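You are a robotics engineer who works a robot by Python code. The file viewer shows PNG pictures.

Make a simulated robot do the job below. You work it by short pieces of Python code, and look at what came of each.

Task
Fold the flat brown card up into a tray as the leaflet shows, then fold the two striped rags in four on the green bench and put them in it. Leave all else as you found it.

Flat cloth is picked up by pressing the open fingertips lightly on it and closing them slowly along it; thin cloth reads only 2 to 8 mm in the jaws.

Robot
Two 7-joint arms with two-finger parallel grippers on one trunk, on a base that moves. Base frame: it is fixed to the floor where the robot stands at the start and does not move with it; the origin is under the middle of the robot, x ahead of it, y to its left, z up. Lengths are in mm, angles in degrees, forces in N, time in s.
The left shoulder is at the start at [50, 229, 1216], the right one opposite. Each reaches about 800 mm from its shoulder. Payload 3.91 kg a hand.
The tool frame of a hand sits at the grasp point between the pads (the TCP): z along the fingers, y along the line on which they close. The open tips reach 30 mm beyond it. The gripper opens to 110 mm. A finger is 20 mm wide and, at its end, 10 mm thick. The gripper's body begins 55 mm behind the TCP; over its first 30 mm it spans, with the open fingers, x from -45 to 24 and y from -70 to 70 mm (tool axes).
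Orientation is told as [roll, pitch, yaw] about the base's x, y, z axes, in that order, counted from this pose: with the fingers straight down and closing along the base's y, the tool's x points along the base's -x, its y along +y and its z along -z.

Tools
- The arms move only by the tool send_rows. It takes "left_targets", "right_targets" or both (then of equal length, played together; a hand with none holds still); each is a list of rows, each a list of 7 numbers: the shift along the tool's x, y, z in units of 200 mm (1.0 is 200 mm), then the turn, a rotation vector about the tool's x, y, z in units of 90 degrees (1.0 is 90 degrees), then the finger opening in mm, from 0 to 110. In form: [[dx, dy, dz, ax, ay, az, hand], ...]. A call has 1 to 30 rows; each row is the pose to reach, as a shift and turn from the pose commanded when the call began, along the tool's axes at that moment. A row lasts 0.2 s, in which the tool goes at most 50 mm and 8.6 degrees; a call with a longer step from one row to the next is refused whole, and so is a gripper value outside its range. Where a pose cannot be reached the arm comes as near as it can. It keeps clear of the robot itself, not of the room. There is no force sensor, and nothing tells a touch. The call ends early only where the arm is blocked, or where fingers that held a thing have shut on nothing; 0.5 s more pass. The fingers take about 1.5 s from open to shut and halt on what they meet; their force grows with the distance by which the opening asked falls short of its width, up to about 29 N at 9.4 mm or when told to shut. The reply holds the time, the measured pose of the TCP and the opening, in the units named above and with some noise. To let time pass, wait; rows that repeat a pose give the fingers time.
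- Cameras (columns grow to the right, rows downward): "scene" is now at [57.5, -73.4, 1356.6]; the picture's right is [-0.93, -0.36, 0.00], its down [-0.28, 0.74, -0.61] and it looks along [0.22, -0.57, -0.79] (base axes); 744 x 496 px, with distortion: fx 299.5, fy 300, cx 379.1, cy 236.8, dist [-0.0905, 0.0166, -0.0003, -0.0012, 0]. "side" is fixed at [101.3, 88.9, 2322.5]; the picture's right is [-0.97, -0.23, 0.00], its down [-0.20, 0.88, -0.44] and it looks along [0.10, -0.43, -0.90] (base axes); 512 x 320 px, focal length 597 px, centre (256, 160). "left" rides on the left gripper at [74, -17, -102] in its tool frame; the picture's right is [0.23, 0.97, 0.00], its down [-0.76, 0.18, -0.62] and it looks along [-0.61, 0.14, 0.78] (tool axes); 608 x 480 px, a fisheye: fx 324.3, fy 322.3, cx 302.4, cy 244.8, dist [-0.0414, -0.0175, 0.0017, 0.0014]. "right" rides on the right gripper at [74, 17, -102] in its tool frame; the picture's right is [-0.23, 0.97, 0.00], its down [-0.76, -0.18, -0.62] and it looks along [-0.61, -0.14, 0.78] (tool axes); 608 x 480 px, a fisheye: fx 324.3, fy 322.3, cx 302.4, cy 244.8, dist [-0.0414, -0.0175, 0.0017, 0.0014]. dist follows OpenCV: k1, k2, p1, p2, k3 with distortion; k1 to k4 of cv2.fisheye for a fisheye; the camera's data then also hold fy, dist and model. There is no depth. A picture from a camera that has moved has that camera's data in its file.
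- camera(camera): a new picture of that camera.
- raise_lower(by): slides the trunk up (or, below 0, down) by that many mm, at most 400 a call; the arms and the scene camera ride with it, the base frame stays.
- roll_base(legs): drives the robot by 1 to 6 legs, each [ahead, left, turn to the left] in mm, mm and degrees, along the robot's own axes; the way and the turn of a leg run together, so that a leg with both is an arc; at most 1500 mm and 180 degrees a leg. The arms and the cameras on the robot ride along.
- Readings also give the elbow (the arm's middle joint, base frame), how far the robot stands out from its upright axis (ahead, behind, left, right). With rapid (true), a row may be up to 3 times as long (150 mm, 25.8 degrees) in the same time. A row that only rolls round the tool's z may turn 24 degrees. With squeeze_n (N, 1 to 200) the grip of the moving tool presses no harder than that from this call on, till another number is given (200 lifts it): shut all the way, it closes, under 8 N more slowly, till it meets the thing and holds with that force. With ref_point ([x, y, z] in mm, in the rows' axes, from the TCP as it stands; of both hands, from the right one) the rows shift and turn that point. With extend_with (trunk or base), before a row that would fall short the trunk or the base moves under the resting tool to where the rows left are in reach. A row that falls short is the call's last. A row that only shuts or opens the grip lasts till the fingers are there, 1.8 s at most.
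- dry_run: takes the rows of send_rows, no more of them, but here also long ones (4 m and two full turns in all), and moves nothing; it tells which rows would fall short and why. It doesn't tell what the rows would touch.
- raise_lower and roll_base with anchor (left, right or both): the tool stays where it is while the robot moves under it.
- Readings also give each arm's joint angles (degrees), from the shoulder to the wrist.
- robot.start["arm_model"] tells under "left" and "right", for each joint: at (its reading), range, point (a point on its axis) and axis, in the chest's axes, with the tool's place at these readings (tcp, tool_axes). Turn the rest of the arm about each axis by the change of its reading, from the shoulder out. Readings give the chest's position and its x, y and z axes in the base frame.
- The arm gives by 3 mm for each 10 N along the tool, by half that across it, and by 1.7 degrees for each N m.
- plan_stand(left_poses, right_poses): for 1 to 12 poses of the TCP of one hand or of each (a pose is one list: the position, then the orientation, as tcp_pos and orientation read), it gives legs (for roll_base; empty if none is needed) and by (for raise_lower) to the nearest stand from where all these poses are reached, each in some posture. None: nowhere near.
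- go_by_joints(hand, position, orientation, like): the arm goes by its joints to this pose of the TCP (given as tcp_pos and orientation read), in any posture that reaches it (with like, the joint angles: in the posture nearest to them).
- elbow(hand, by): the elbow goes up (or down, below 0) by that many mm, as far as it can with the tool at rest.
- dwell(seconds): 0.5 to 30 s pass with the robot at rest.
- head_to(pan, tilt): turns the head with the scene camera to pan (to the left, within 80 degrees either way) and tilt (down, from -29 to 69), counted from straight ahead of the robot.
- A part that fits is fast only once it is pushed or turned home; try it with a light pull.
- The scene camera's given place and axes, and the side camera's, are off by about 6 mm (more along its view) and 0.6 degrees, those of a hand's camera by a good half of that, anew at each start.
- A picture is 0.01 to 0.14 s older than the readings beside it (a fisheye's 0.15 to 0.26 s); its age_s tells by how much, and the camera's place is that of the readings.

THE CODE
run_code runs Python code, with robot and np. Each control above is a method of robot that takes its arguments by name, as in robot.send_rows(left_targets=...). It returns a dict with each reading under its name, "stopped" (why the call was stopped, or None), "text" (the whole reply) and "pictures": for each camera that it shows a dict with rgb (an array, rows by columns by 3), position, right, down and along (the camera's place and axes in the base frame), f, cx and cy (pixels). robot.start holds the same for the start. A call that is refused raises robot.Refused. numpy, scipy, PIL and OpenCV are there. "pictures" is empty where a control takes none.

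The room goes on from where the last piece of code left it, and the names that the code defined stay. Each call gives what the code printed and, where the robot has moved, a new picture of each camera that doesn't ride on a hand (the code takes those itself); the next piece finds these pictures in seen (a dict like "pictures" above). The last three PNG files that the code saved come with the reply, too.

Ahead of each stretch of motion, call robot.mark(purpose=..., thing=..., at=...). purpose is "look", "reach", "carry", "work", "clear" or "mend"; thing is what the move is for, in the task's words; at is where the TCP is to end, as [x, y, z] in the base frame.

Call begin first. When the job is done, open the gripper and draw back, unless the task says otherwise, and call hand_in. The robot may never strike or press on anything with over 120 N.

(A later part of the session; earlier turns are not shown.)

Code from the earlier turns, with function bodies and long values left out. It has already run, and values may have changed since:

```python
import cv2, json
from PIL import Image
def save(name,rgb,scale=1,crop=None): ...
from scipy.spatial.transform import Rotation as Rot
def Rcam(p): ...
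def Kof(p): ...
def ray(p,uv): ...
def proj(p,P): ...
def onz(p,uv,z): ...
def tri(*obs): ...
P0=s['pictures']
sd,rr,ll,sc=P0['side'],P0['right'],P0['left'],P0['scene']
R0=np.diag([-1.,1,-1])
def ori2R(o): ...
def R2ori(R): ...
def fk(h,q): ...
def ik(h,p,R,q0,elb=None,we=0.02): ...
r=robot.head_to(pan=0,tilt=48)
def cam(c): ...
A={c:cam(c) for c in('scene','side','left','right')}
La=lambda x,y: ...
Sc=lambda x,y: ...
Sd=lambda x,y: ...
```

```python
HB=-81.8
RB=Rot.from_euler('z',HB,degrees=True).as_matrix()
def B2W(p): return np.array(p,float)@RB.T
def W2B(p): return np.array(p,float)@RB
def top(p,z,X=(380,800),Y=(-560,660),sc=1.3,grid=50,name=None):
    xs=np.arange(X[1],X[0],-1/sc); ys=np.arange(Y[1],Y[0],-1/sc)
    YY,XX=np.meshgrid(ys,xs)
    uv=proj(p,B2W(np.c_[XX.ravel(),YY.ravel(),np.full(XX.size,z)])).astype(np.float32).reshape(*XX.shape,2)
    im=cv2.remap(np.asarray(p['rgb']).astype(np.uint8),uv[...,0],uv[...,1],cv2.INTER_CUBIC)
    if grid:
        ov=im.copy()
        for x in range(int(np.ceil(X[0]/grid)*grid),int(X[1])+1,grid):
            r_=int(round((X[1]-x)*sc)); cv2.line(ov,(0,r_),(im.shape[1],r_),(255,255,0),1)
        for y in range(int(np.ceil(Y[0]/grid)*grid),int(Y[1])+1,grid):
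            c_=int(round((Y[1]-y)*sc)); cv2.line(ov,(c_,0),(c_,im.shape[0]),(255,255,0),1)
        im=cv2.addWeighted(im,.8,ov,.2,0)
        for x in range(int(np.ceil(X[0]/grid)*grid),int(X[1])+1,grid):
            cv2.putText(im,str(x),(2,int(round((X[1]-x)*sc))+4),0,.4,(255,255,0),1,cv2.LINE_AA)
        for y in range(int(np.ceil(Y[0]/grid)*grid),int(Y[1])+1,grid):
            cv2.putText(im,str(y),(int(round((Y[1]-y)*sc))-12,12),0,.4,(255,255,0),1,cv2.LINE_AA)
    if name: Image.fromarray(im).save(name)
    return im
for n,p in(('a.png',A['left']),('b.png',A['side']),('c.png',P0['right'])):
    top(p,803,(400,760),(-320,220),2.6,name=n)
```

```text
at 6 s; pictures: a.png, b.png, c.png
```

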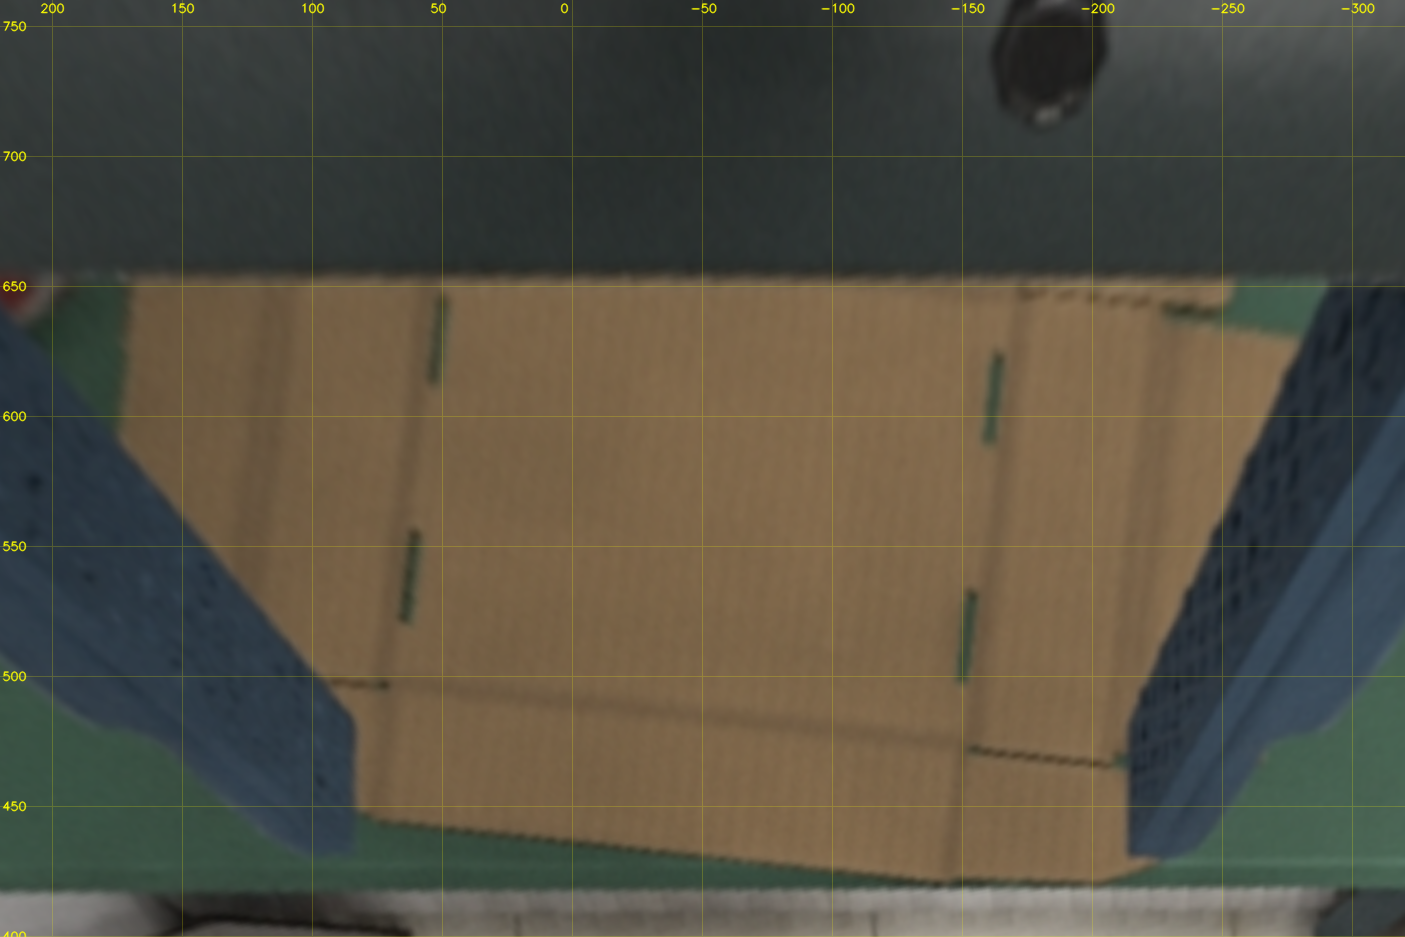

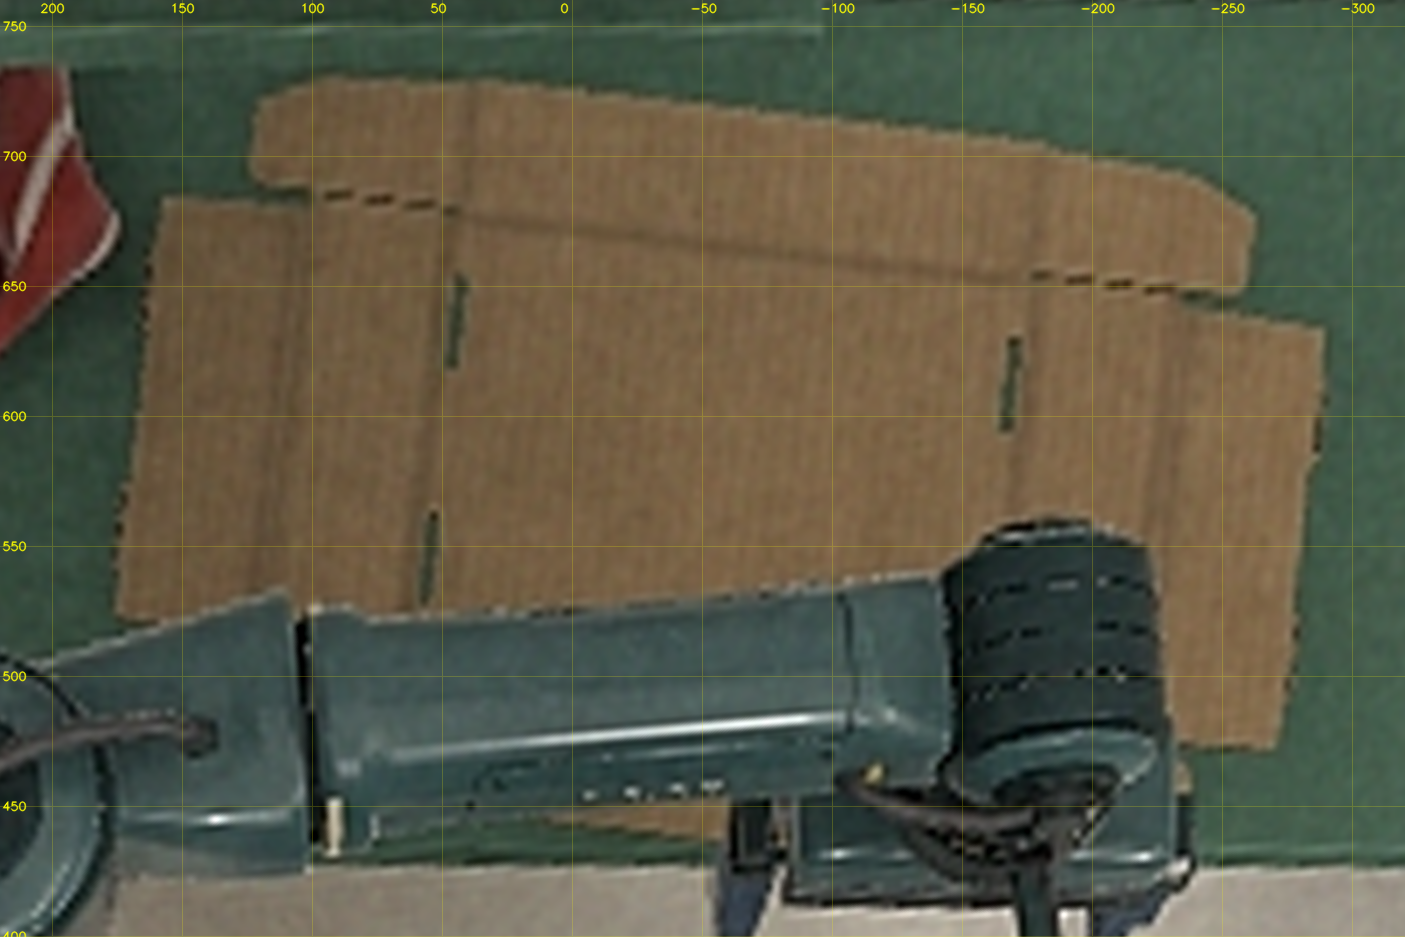

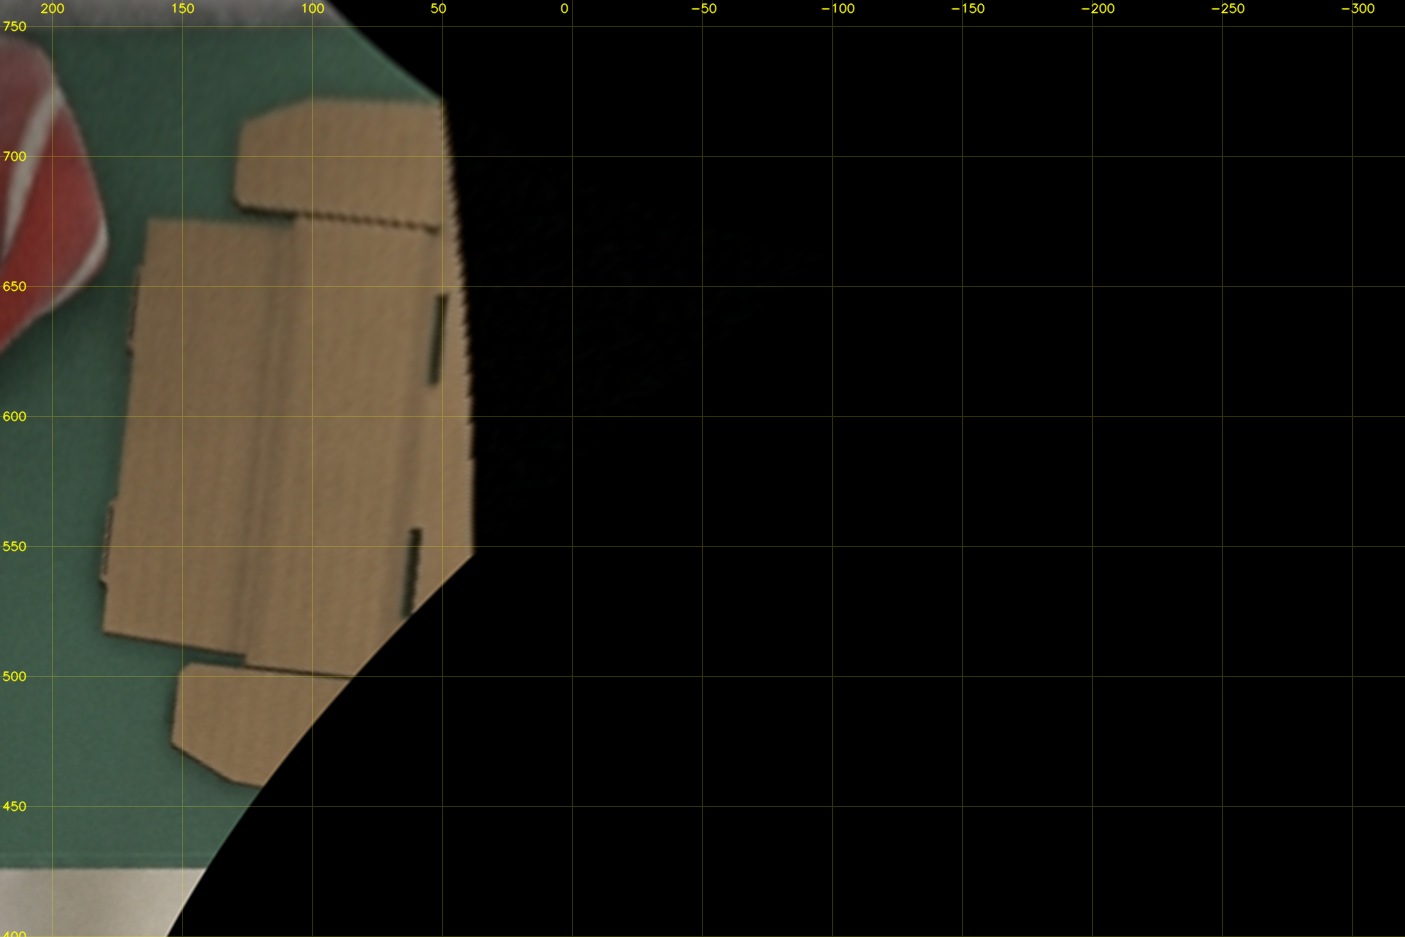

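```python
def Rz(a): return Rot.from_euler('z',a,degrees=True).as_matrix()
def Rx(a): return Rot.from_euler('x',a,degrees=True).as_matrix()
def Ry(a): return Rot.from_euler('y',a,degrees=True).as_matrix()
ZB=801.
CARD=dict(o=np.array([573,-50.5,ZB]),yaw=-6.3)
def C2B(p): return CARD['o']+np.array(p,float)@Rz(CARD['yaw']).T
def B2C(p): return (np.array(p,float)-CARD['o'])@Rz(CARD['yaw'])
def CR(yaw=0,rx=0,ry=0): return Rz(CARD['yaw'])@Rx(rx)@Ry(ry)@Rz(yaw)@R0   # in B
def BR(yaw=0,rx=0,ry=0): return Rx(rx)@Ry(ry)@Rz(yaw)@R0
ST={}; CMD={}; GR={'left':110.,'right':110.}
def upd(r):
    ST.update({k:v for k,v in r.items() if k not in('pictures',)}); return r
def meas(h): return W2B(ST[h+'_tcp_pos']), RB.T@ori2R(ST[h+'_orientation'])
def sync(*hs):
    for h in hs or('left','right'): CMD[h]=meas(h)
def show():
    for h in('left','right'):
        p,R=meas(h); c=CMD.get(h,(p,R))
        print(h[0],'B',p,'err',p-c[0],'rot',Rot.from_matrix(R@c[1].T).as_rotvec(degrees=True),'ori',R2ori(R),'g',ST[h+'_grip_width'],'elb',W2B(ST[h+'_elbow']).round(),'q',np.round(ST[h+'_joint angles']))
    print('t',ST['time_s'],'stopped',ST['stopped'],'chest',W2B(ST['chest position']))
upd(r); sync()
chest=np.array([165,-50,1146.])
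for h,sg,P,R in(('left',1,C2B([0,55,100]),CR(0)),('right',-1,C2B([-104,-75,100]),CR(90)),('left',1,C2B([0,55,30]),CR(0)),('right',-1,C2B([104,-75,30]),CR(90)),('right',-1,C2B([0,-200,30]),CR(0))):
    for q0 in ([40,45,-50*sg,110,60*sg,-90,50*sg],[40,45,-50*sg,110,-60*sg,-90,50*sg],[40,45,-50*sg,110,60*sg,90,-50*sg],[40,45,-50*sg,110,-60*sg,90,-50*sg]):
        q,e,pts=ik(h,P-chest,R,np.array(q0,float),np.array([150,480*sg,-100]))
        if e<2: print(h,P,q,round(e,1),pts[3]+chest)
show()
```

```text
left [579.    4.2 901. ] [  67.2   23.5  -73.3  103.9   71.1 -101.4   69.1] 0.1 [ 486.2  285.3 1037.9]
left [579.    4.2 901. ] [  67.2   23.5  -73.3  103.9   71.1 -101.4   69.1] 0.1 [ 486.2  285.3 1037.9]
left [579.    4.2 901. ] [  67.1   23.5  -73.3  103.9 -108.9  101.4 -110.9] 0.1 [ 486.2  285.3 1037.9]
left [579.    4.2 901. ] [  67.1   23.5  -73.3  103.9 -108.9  101.4 -110.9] 0.1 [ 486.2  285.3 1037.9]
right [ 461.4 -113.6  901. ] [  62.    27.5  -75.5  128.4   70.7 -105.5   11.3] 0.1 [ 468.  -405.1 1017.3]
left [579.    4.2 831. ] [ 60.8  23.5 -77.6 100.   63.8 -94.3  66.3] 0.1 [ 472.1  284.9 1007.4]
left [579.    4.2 831. ] [ 60.8  23.5 -77.6 100.   63.8 -94.3  66.3] 0.1 [ 472.1  284.9 1007.4]
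left [579.    4.2 831. ] [  60.8   23.5  -77.6  100.  -116.2   94.3 -113.7] 0.1 [ 472.   285.  1007.4]
left [579.    4.2 831. ] [  60.8   23.5  -77.6  100.  -116.2   94.3 -113.7] 0.1 [ 472.   285.  1007.4]
right [ 668.1 -136.5  831. ] [ 64.9  21.5 -75.4  80.6  66.3 -90.7 -27.8] 0.1 [ 484.7 -374.7 1025.3]
right [ 668.1 -136.5  831. ] [ 64.9  21.5 -75.4  80.6  66.3 -90.7 -27.8] 0.1 [ 484.7 -374.7 1025.3]
right [ 668.1 -136.5  831. ] [  64.9   21.5  -75.4   80.6 -113.7   90.7  152.2] 0.1 [ 484.7 -374.8 1025.3]
right [ 551.1 -249.3  831. ] [ 53.1  49.8 -70.1 115.4  65.2 -91.3  67.5] 0.0 [ 390.6 -503.5 1022.7]
right [ 551.1 -249.3  831. ] [  53.1   49.8  -70.1  115.4 -114.8   91.3 -112.5] 0.0 [ 390.6 -503.6 1022.7]
l B [ 332.   -91.7 1052.7] err [0. 0. 0.] rot [0. 0. 0.] ori [-0.4  0.2 -0.5] g 110.0 elb [ 285.  207. 1243.] q [ 95.   2. -91.  87. -85.  89. -96.]
r B [ 252.2 -361.7  983.5] err [0. 0. 0.] rot [0. 0. 0.] ori [-0.2  0.5 -0.5] g 110.0 elb [  43. -530. 1306.] q [-30. 111.  12. 127.  94. -64.  43.]
t 5.7 stopped None chest [ -76.2  -11.3 1215.6]
at 6 s; pictures: none, as the robot has not moved
```

```python
def gbj(h,p,R,like=None):
    kw=dict(hand=h,position=[float(x) for x in B2W(p)],orientation=[float(x) for x in R2ori(RB@R)])
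    if like is not None: kw['like']=[float(x) for x in like]
    r=upd(robot.go_by_joints(**kw)); CMD[h]=(np.array(p,float),R); return r
def mark(purpose,thing,p): robot.mark(purpose=purpose,thing=thing,at=[round(float(x),1) for x in B2W(p)])
sh=np.array([241,-39,-70.])
pl=C2B([0,60,100]); pr=C2B([-104,-90,100])
mark("reach","flat brown card",pl-sh)
r=gbj('left',pl-sh,CR(0),[67.2,23.5,-73.3,103.9,71.1,-101.4,69.1]); show()
mark("reach","flat brown card",pr-sh)
r=gbj('right',pr-sh,CR(90),[60,31,-75,128,70,-105,9]); show(); print(r['stands out'])
```

```text
l B [338.5  48.6 971.5] err [-0.1  0.5  0.5] rot [ 0.1 -0.2 -0.2] ori [ 0.1 -0.2 -6.5] g 110.0 elb [ 244.  329. 1104.] q [  66.   25.  -72.  105.   70. -102.   69.]
r B [ 252.2 -361.7  983.5] err [0. 0. 0.] rot [0. 0. 0.] ori [-0.2  0.5 -0.5] g 110.0 elb [  43. -530. 1306.] q [-30. 111.  12. 127.  94. -64.  43.]
t 10.6 stopped None chest [ -76.2  -11.4 1215.5]
l B [338.6  48.2 971.2] err [0.1 0.1 0.2] rot [ 0.1 -0.2 -0.2] ori [ 0.1 -0.2 -6.5] g 110.0 elb [ 244.  328. 1104.] q [  66.   25.  -72.  105.   70. -102.   69.]
r B [218.5 -89.8 971.4] err [-0.2 -0.2  0.4] rot [ 0.1 -0.2 -0. ] ori [-0.2 -0.1 83.7] g 110.0 elb [ 218. -383. 1092.] q [  62.   30.  -76.  130.   71. -105.   10.]
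t 14.3 stopped None chest [ -76.2  -11.3 1216.1]
[460.0, 300.0, 400.0, 430.0]
at 14 s; pictures: scene, side
```

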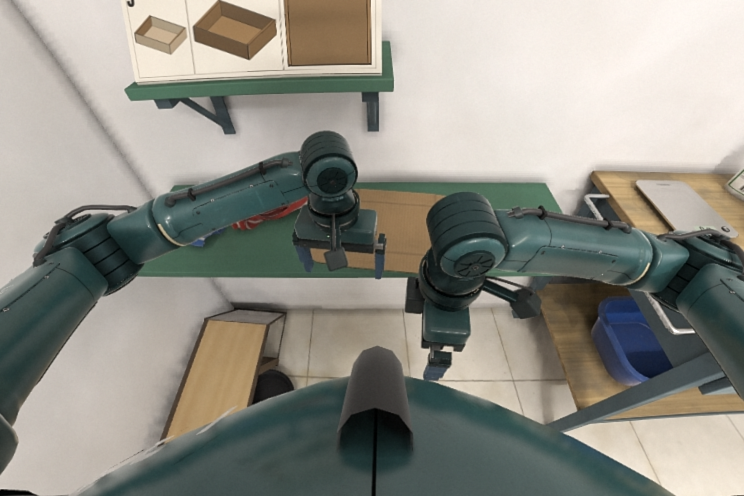

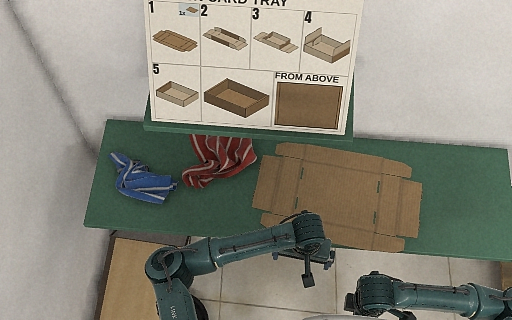

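```python
S1={c:cam(c) for c in('scene','side','left','right')}
def onplane(p,uv,ax,val):
    d=W2B(ray(p,uv)); o=W2B(p['position']); return o+d*(val-o[ax])/d[ax]
p=S1['scene']
print('Lb',onplane(p,(230,133),0,750),'Rb',onplane(p,(373,130),0,750))
print(W2B(tri((p,(230,133)),(sc,(313,102)))[0]))
yb=onplane(p,(230,133),0,750)[1]
for uv in((160,107),(182,100),(226,125),(165,108)): print(uv,onplane(p,uv,1,yb))
print('shelf',W2B(tri((p,(127,88)),(S1['side'],(144,126)))[0]),W2B(tri((p,(393,77)),(S1['side'],(352.5,138)))[0]))
save('a.png',p['rgb'],4,(110,30,420,200))
save('b.png',S1['left']['rgb'],2)
save('c.png',S1['right']['rgb'],2)
```

```text
Lb [750.  368.7 980.2] Rb [750.   -5.6 980.2]
[777.1 383.5 965.3]
(160, 107) [ 544.2  368.7 1146.3]
(182, 100) [ 614.4  368.7 1128. ]
(226, 125) [ 745.1  368.7 1005.5]
(165, 108) [ 555.5  368.7 1139.1]
shelf [ 542.8  410.  1182.7] [ 551.   -42.9 1182.2]
at 14 s; pictures: a.png, b.png, c.png
```

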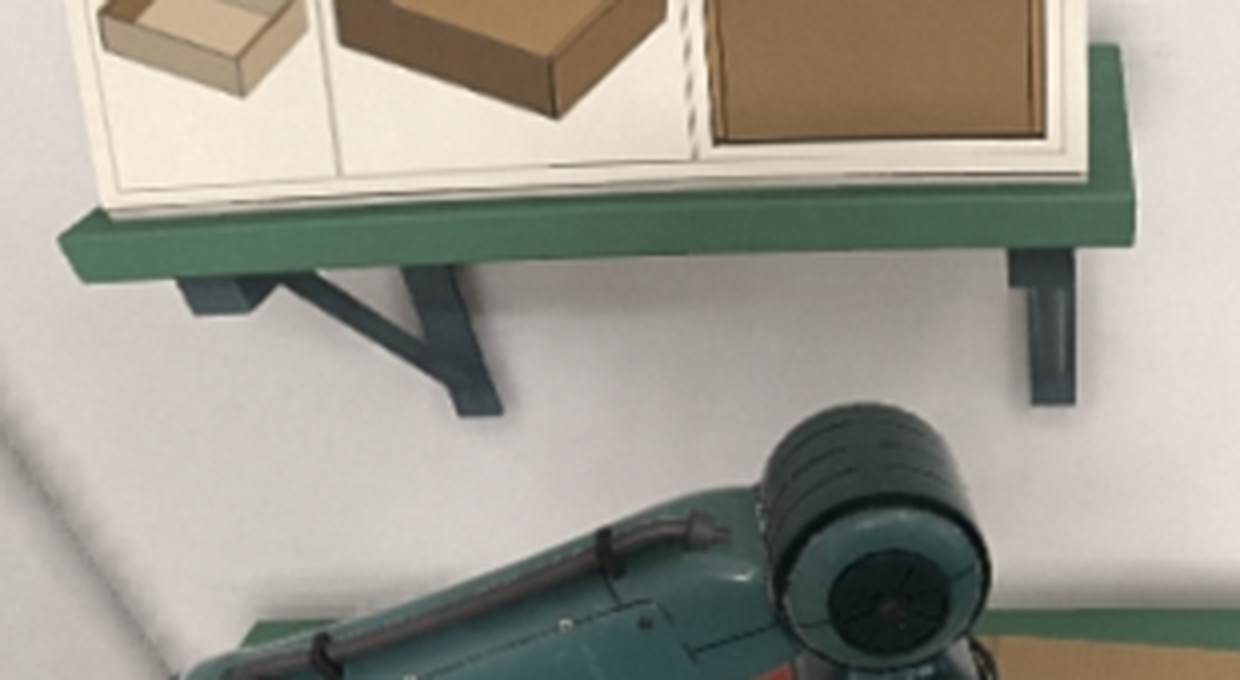

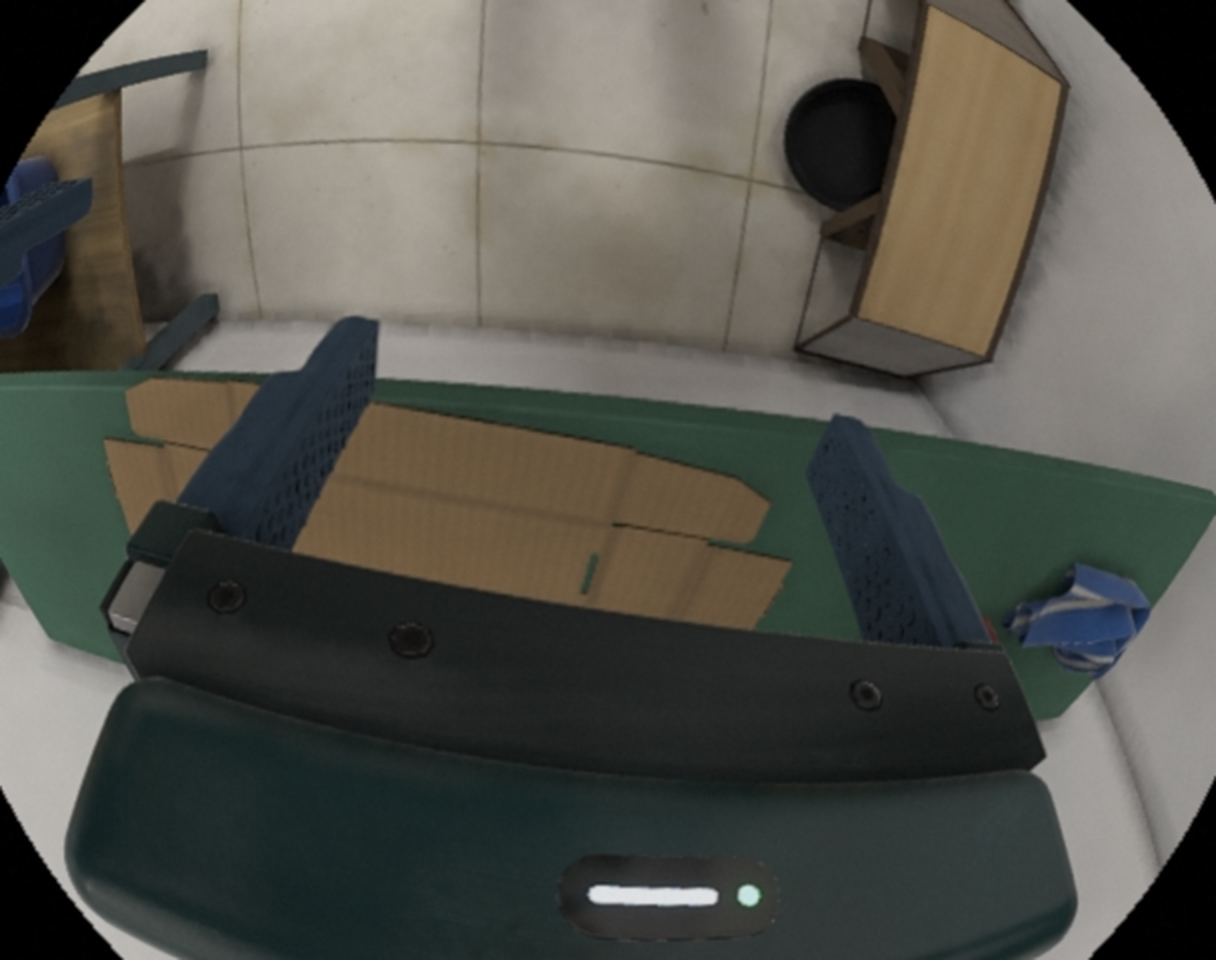

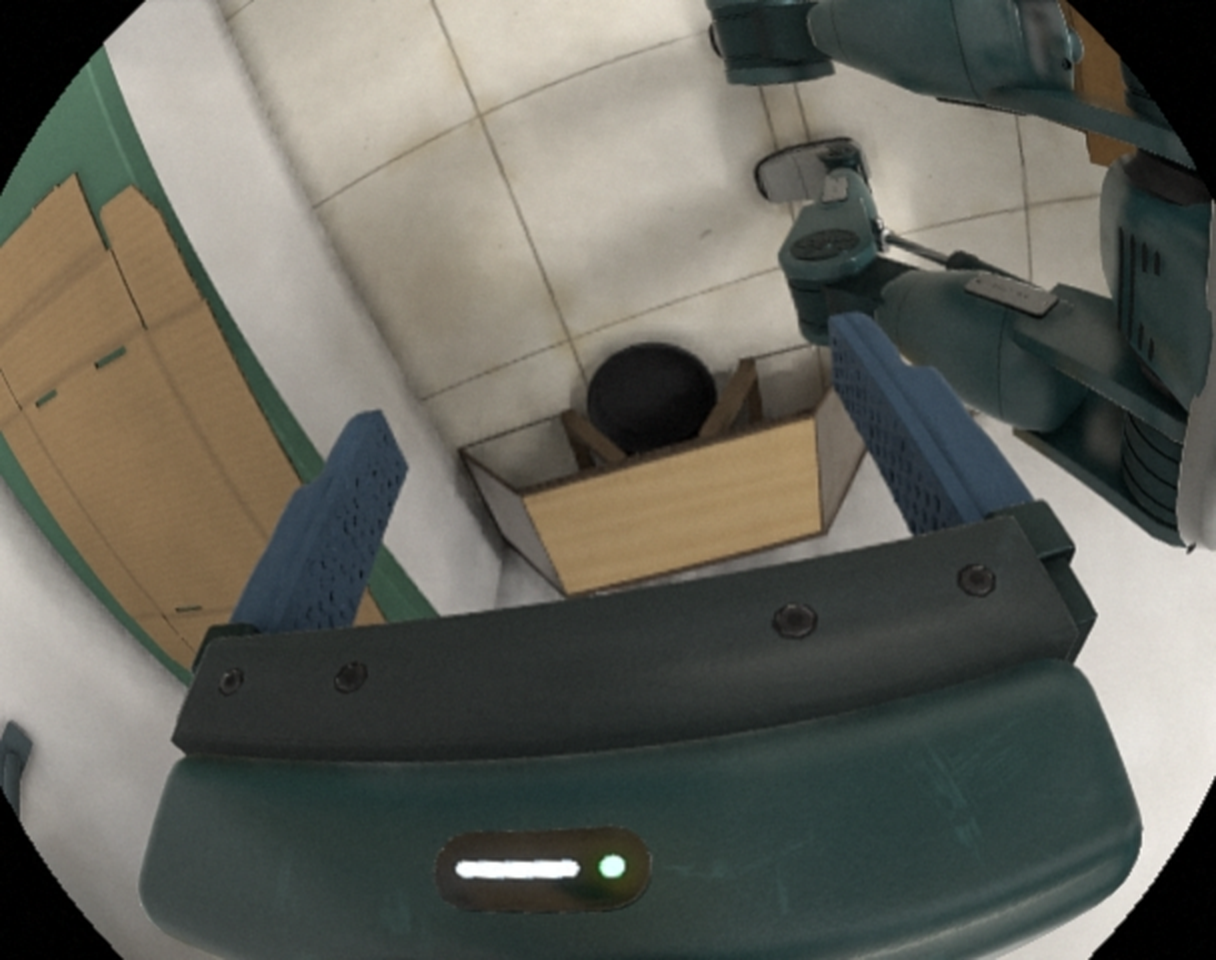

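```python
X,e=tri((p,(592,172)),(sc,(702,206))); print('cart corner',W2B(X),e)
for uv in((518,317),(550,430)): print('leg',W2B(onz(p,uv,0)))
print('leg',W2B(onz(S1['left'],(205/2,60/2),0)),W2B(onz(S1['left'],(215/2,305/2),0)))
for uv in((585,196),(672,330),(740,400),(645,182)): print(W2B(onz(p,uv,W2B(X)[2])))
print('wall/floor',W2B(onz(p,(400,308),0)), W2B(onz(S1['left'],(500/2,328/2),0)))
print('bowl',W2B(onz(S1['left'],(785/2,143/2),100)),W2B(onz(p,(292,385),100)))
save('a.png',p['rgb'],3,(480,140,744,460))
```

```text
cart corner [ 769.6 -685.1  838.2] [1.7, 1.7]
leg [ 711.2 -722.3    0. ]
leg [ 204.3 -707.7    0. ]
leg [ 208.9 -692.4    0. ] [ 731.7 -697.3    0. ]
[ 656.7 -604.2  838.2]
[ 252.9 -597.2  838.2]
[ 122.3 -637.8  838.2]
[ 726.1 -844.8  838.2]
wall/floor [ 777.1 -127.6    0. ] [763.6 -93.6   0. ]
bowl [342.2 320.2 100. ] [379.3 331.8 100. ]
at 14 s; pictures: a.png
```

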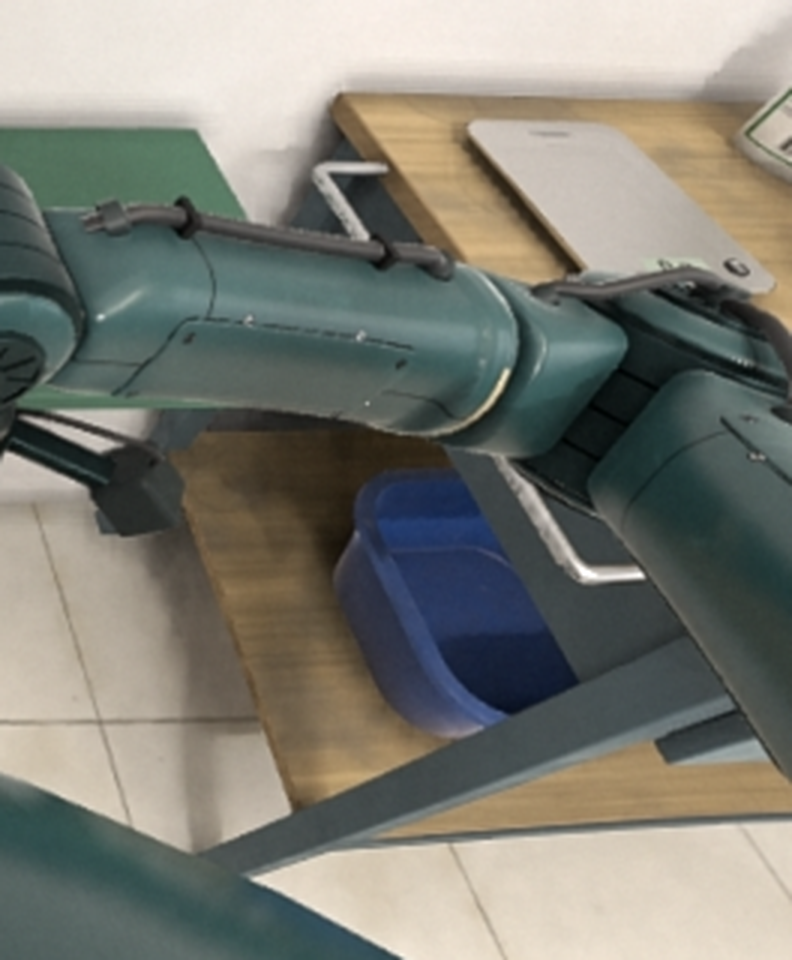

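```python
mark("reach","flat brown card",[579,-156,901])
r=upd(robot.raise_lower(by=-70)); sync(); show(); print(r['stands out'])
r=upd(robot.roll_base(legs=[[240,-198,0.6]])); sync(); show(); print(r['stands out'],r['robot x, y, heading'])
```

```text
l B [338.3  48.2 901.7] err [0. 0. 0.] rot [0. 0. 0.] ori [-0.  -0.3 -6.5] g 110.0 elb [ 244.  329. 1034.] q [  66.   25.  -72.  105.   70. -102.   69.]
r B [218.3 -89.8 901.7] err [0. 0. 0.] rot [0. 0. 0.] ori [-0.2 -0.2 83.6] g 110.0 elb [ 219. -382. 1022.] q [  63.   30.  -76.  130.   71. -104.   10.]
t 15.7 stopped None chest [ -76.4  -11.2 1145.4]
[460.0, 300.0, 400.0, 430.0]
l B [ 572.3 -144.7  901.4] err [0. 0. 0.] rot [0. 0. 0.] ori [ 0.  -0.3 -6.1] g 110.0 elb [ 476.  134. 1034.] q [  66.   25.  -72.  105.   70. -102.   69.]
r B [ 453.6 -283.7  901. ] err [0. 0. 0.] rot [0. 0. 0.] ori [-0.2 -0.1 84.1] g 110.0 elb [ 456. -577. 1022.] q [  63.   30.  -76.  130.   71. -104.   10.]
t 18.1 stopped None chest [ 158.2 -207.7 1145.6]
[460.0, 300.0, 400.0, 430.0] [-179.8, -182.3, -82.1]
at 18 s; pictures: scene, side
```

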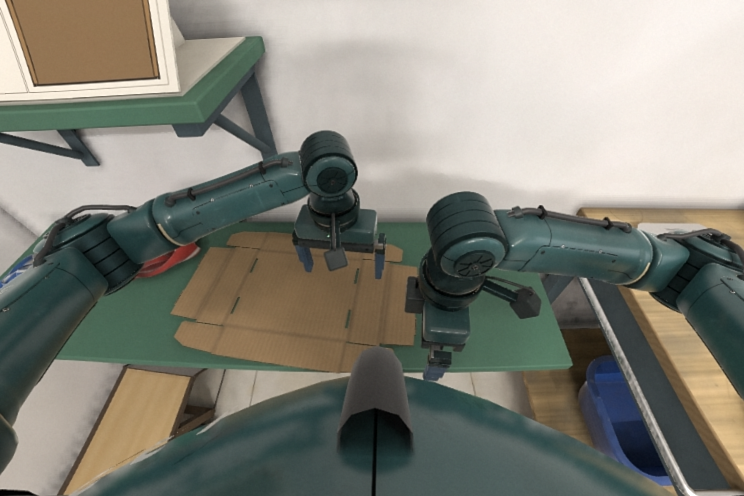

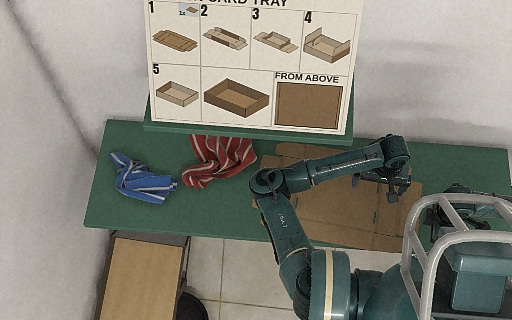

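```python
S2={c:cam(c) for c in('scene','side','left','right')}
top(S2['left'],803,(400,760),(-320,220),2.6,name='a.png')
top(S2['right'],803,(400,760),(-320,220),2.6,name='b.png')
top(S2['scene'],803,(400,760),(-320,220),2.6,name='c.png')
```

```text
at 18 s; pictures: a.png, b.png, c.png
```

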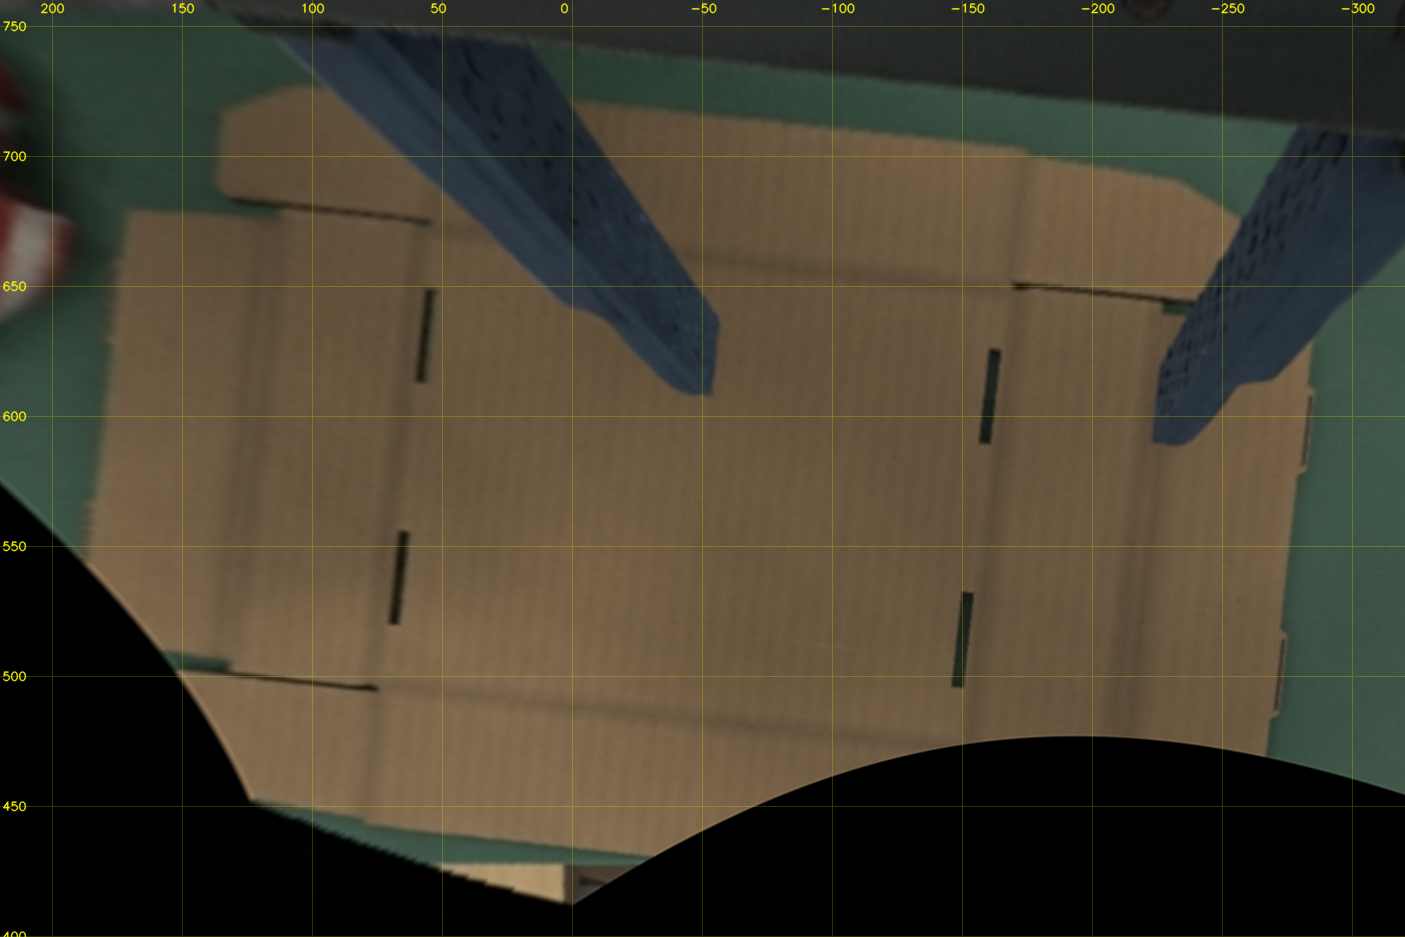

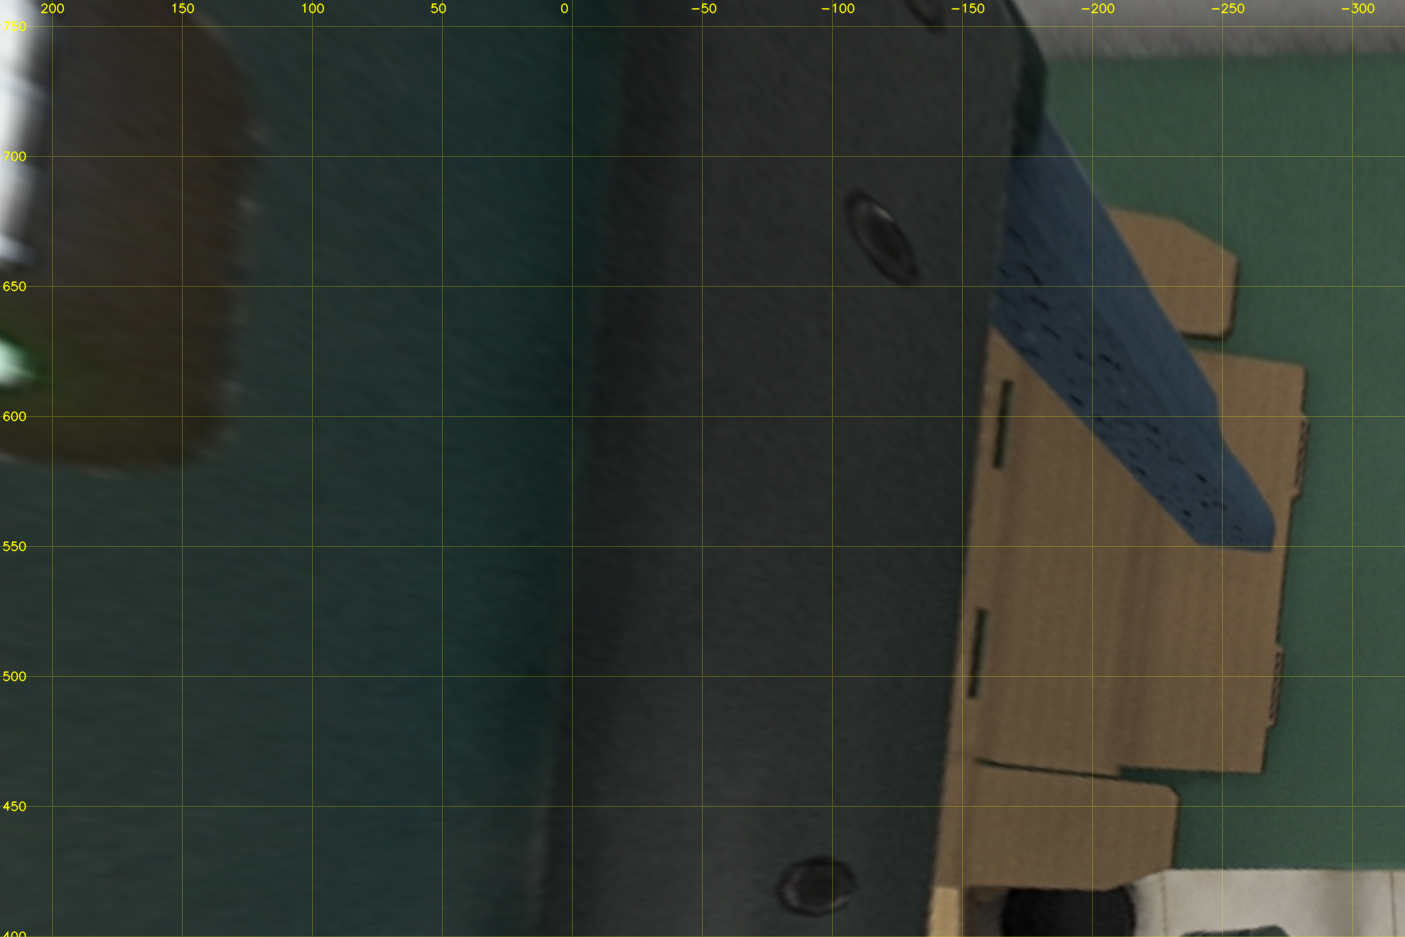

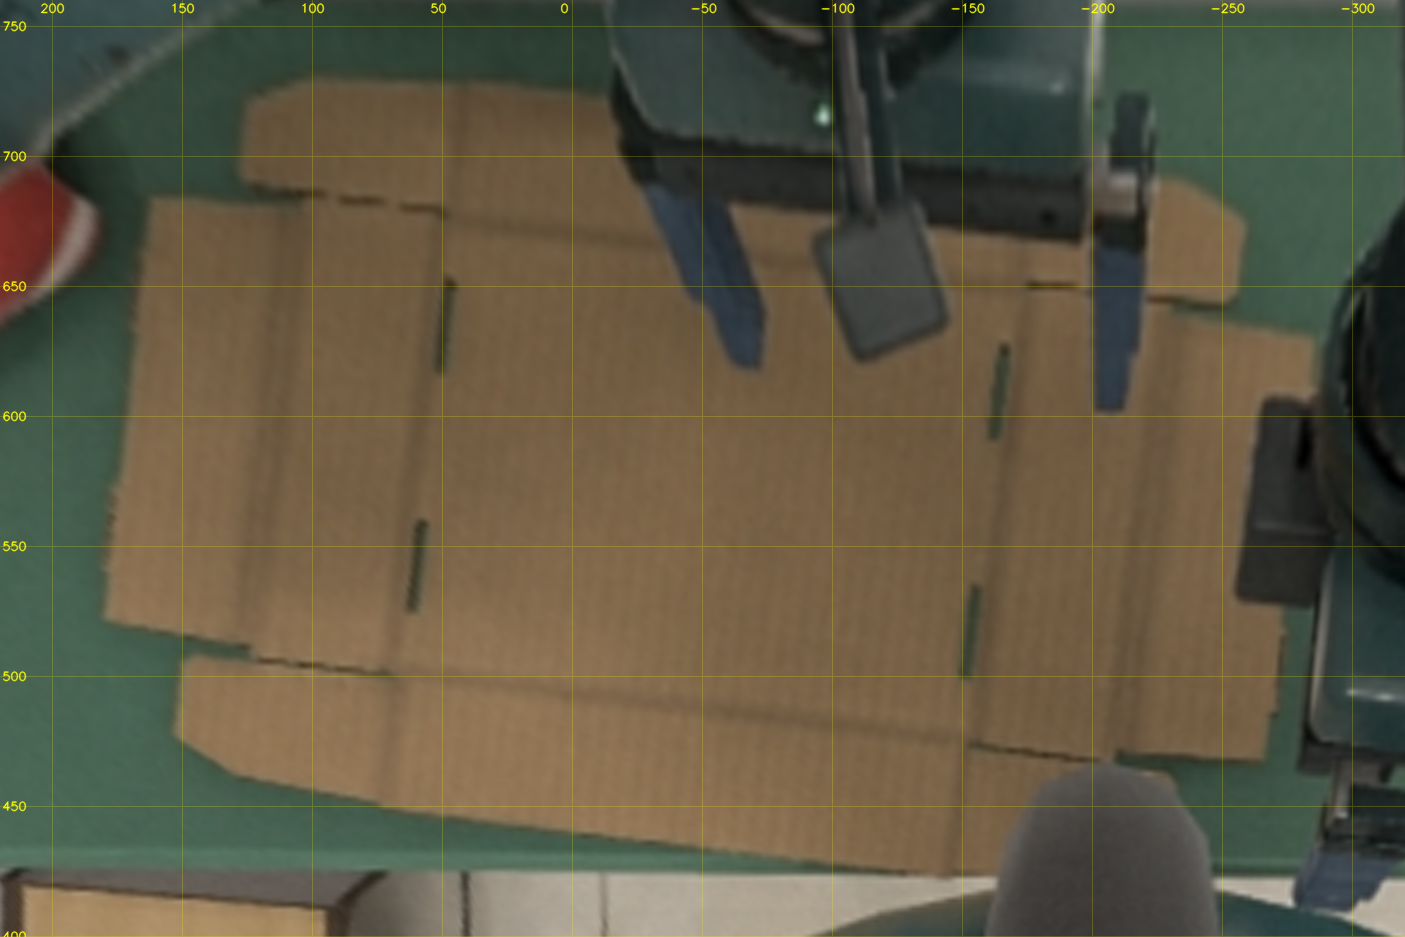

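```python
def toolpts(h,pts):
    p_=np.array(ST[h+'_tcp_pos']);R=ori2R(ST[h+'_orientation']); return p_+np.array(pts,float)@R.T
def overlay(pic,P,name,scale=4,crop=None,lines=None,col=(255,0,0)):
    im=Image.fromarray(np.asarray(pic['rgb']).astype(np.uint8))
    if crop is None: crop=(0,0,im.width,im.height)
    im=np.array(im.crop(crop).resize((int((crop[2]-crop[0])*scale),int((crop[3]-crop[1])*scale)),Image.BICUBIC))
    f=lambda P:((np.atleast_2d(proj(pic,P))+.5-np.array(crop[:2]))*scale-.5)
    if P is not None:
        for u in f(P): cv2.circle(im,tuple(int(round(x)) for x in u),2,col,-1)
    for L in lines or []:
        L=np.array(L,float); Q=np.concatenate([np.linspace(L[i],L[i+1],12) for i in range(len(L)-1)])
        cv2.polylines(im,[np.round(f(Q)).astype(np.int32)],False,col,1,cv2.LINE_AA)
    Image.fromarray(im).save(name)
upd(robot.camera(camera='left'))
for h,n in(('left','a.png'),('right','b.png')):
    L=[toolpts(h,[[10,sg*55,-40],[10,sg*55,30],[-10,sg*55,30],[-10,sg*55,-40]]) for sg in(1,-1)]+[toolpts(h,[[10,sg*55,30],[10,sg*65,30],[10,sg*65,10]]) for sg in(1,-1)]
    overlay(S2[h],None,n,4,(100,140,500,330),L)
```

```text
at 18 s; pictures: a.png, b.png
```

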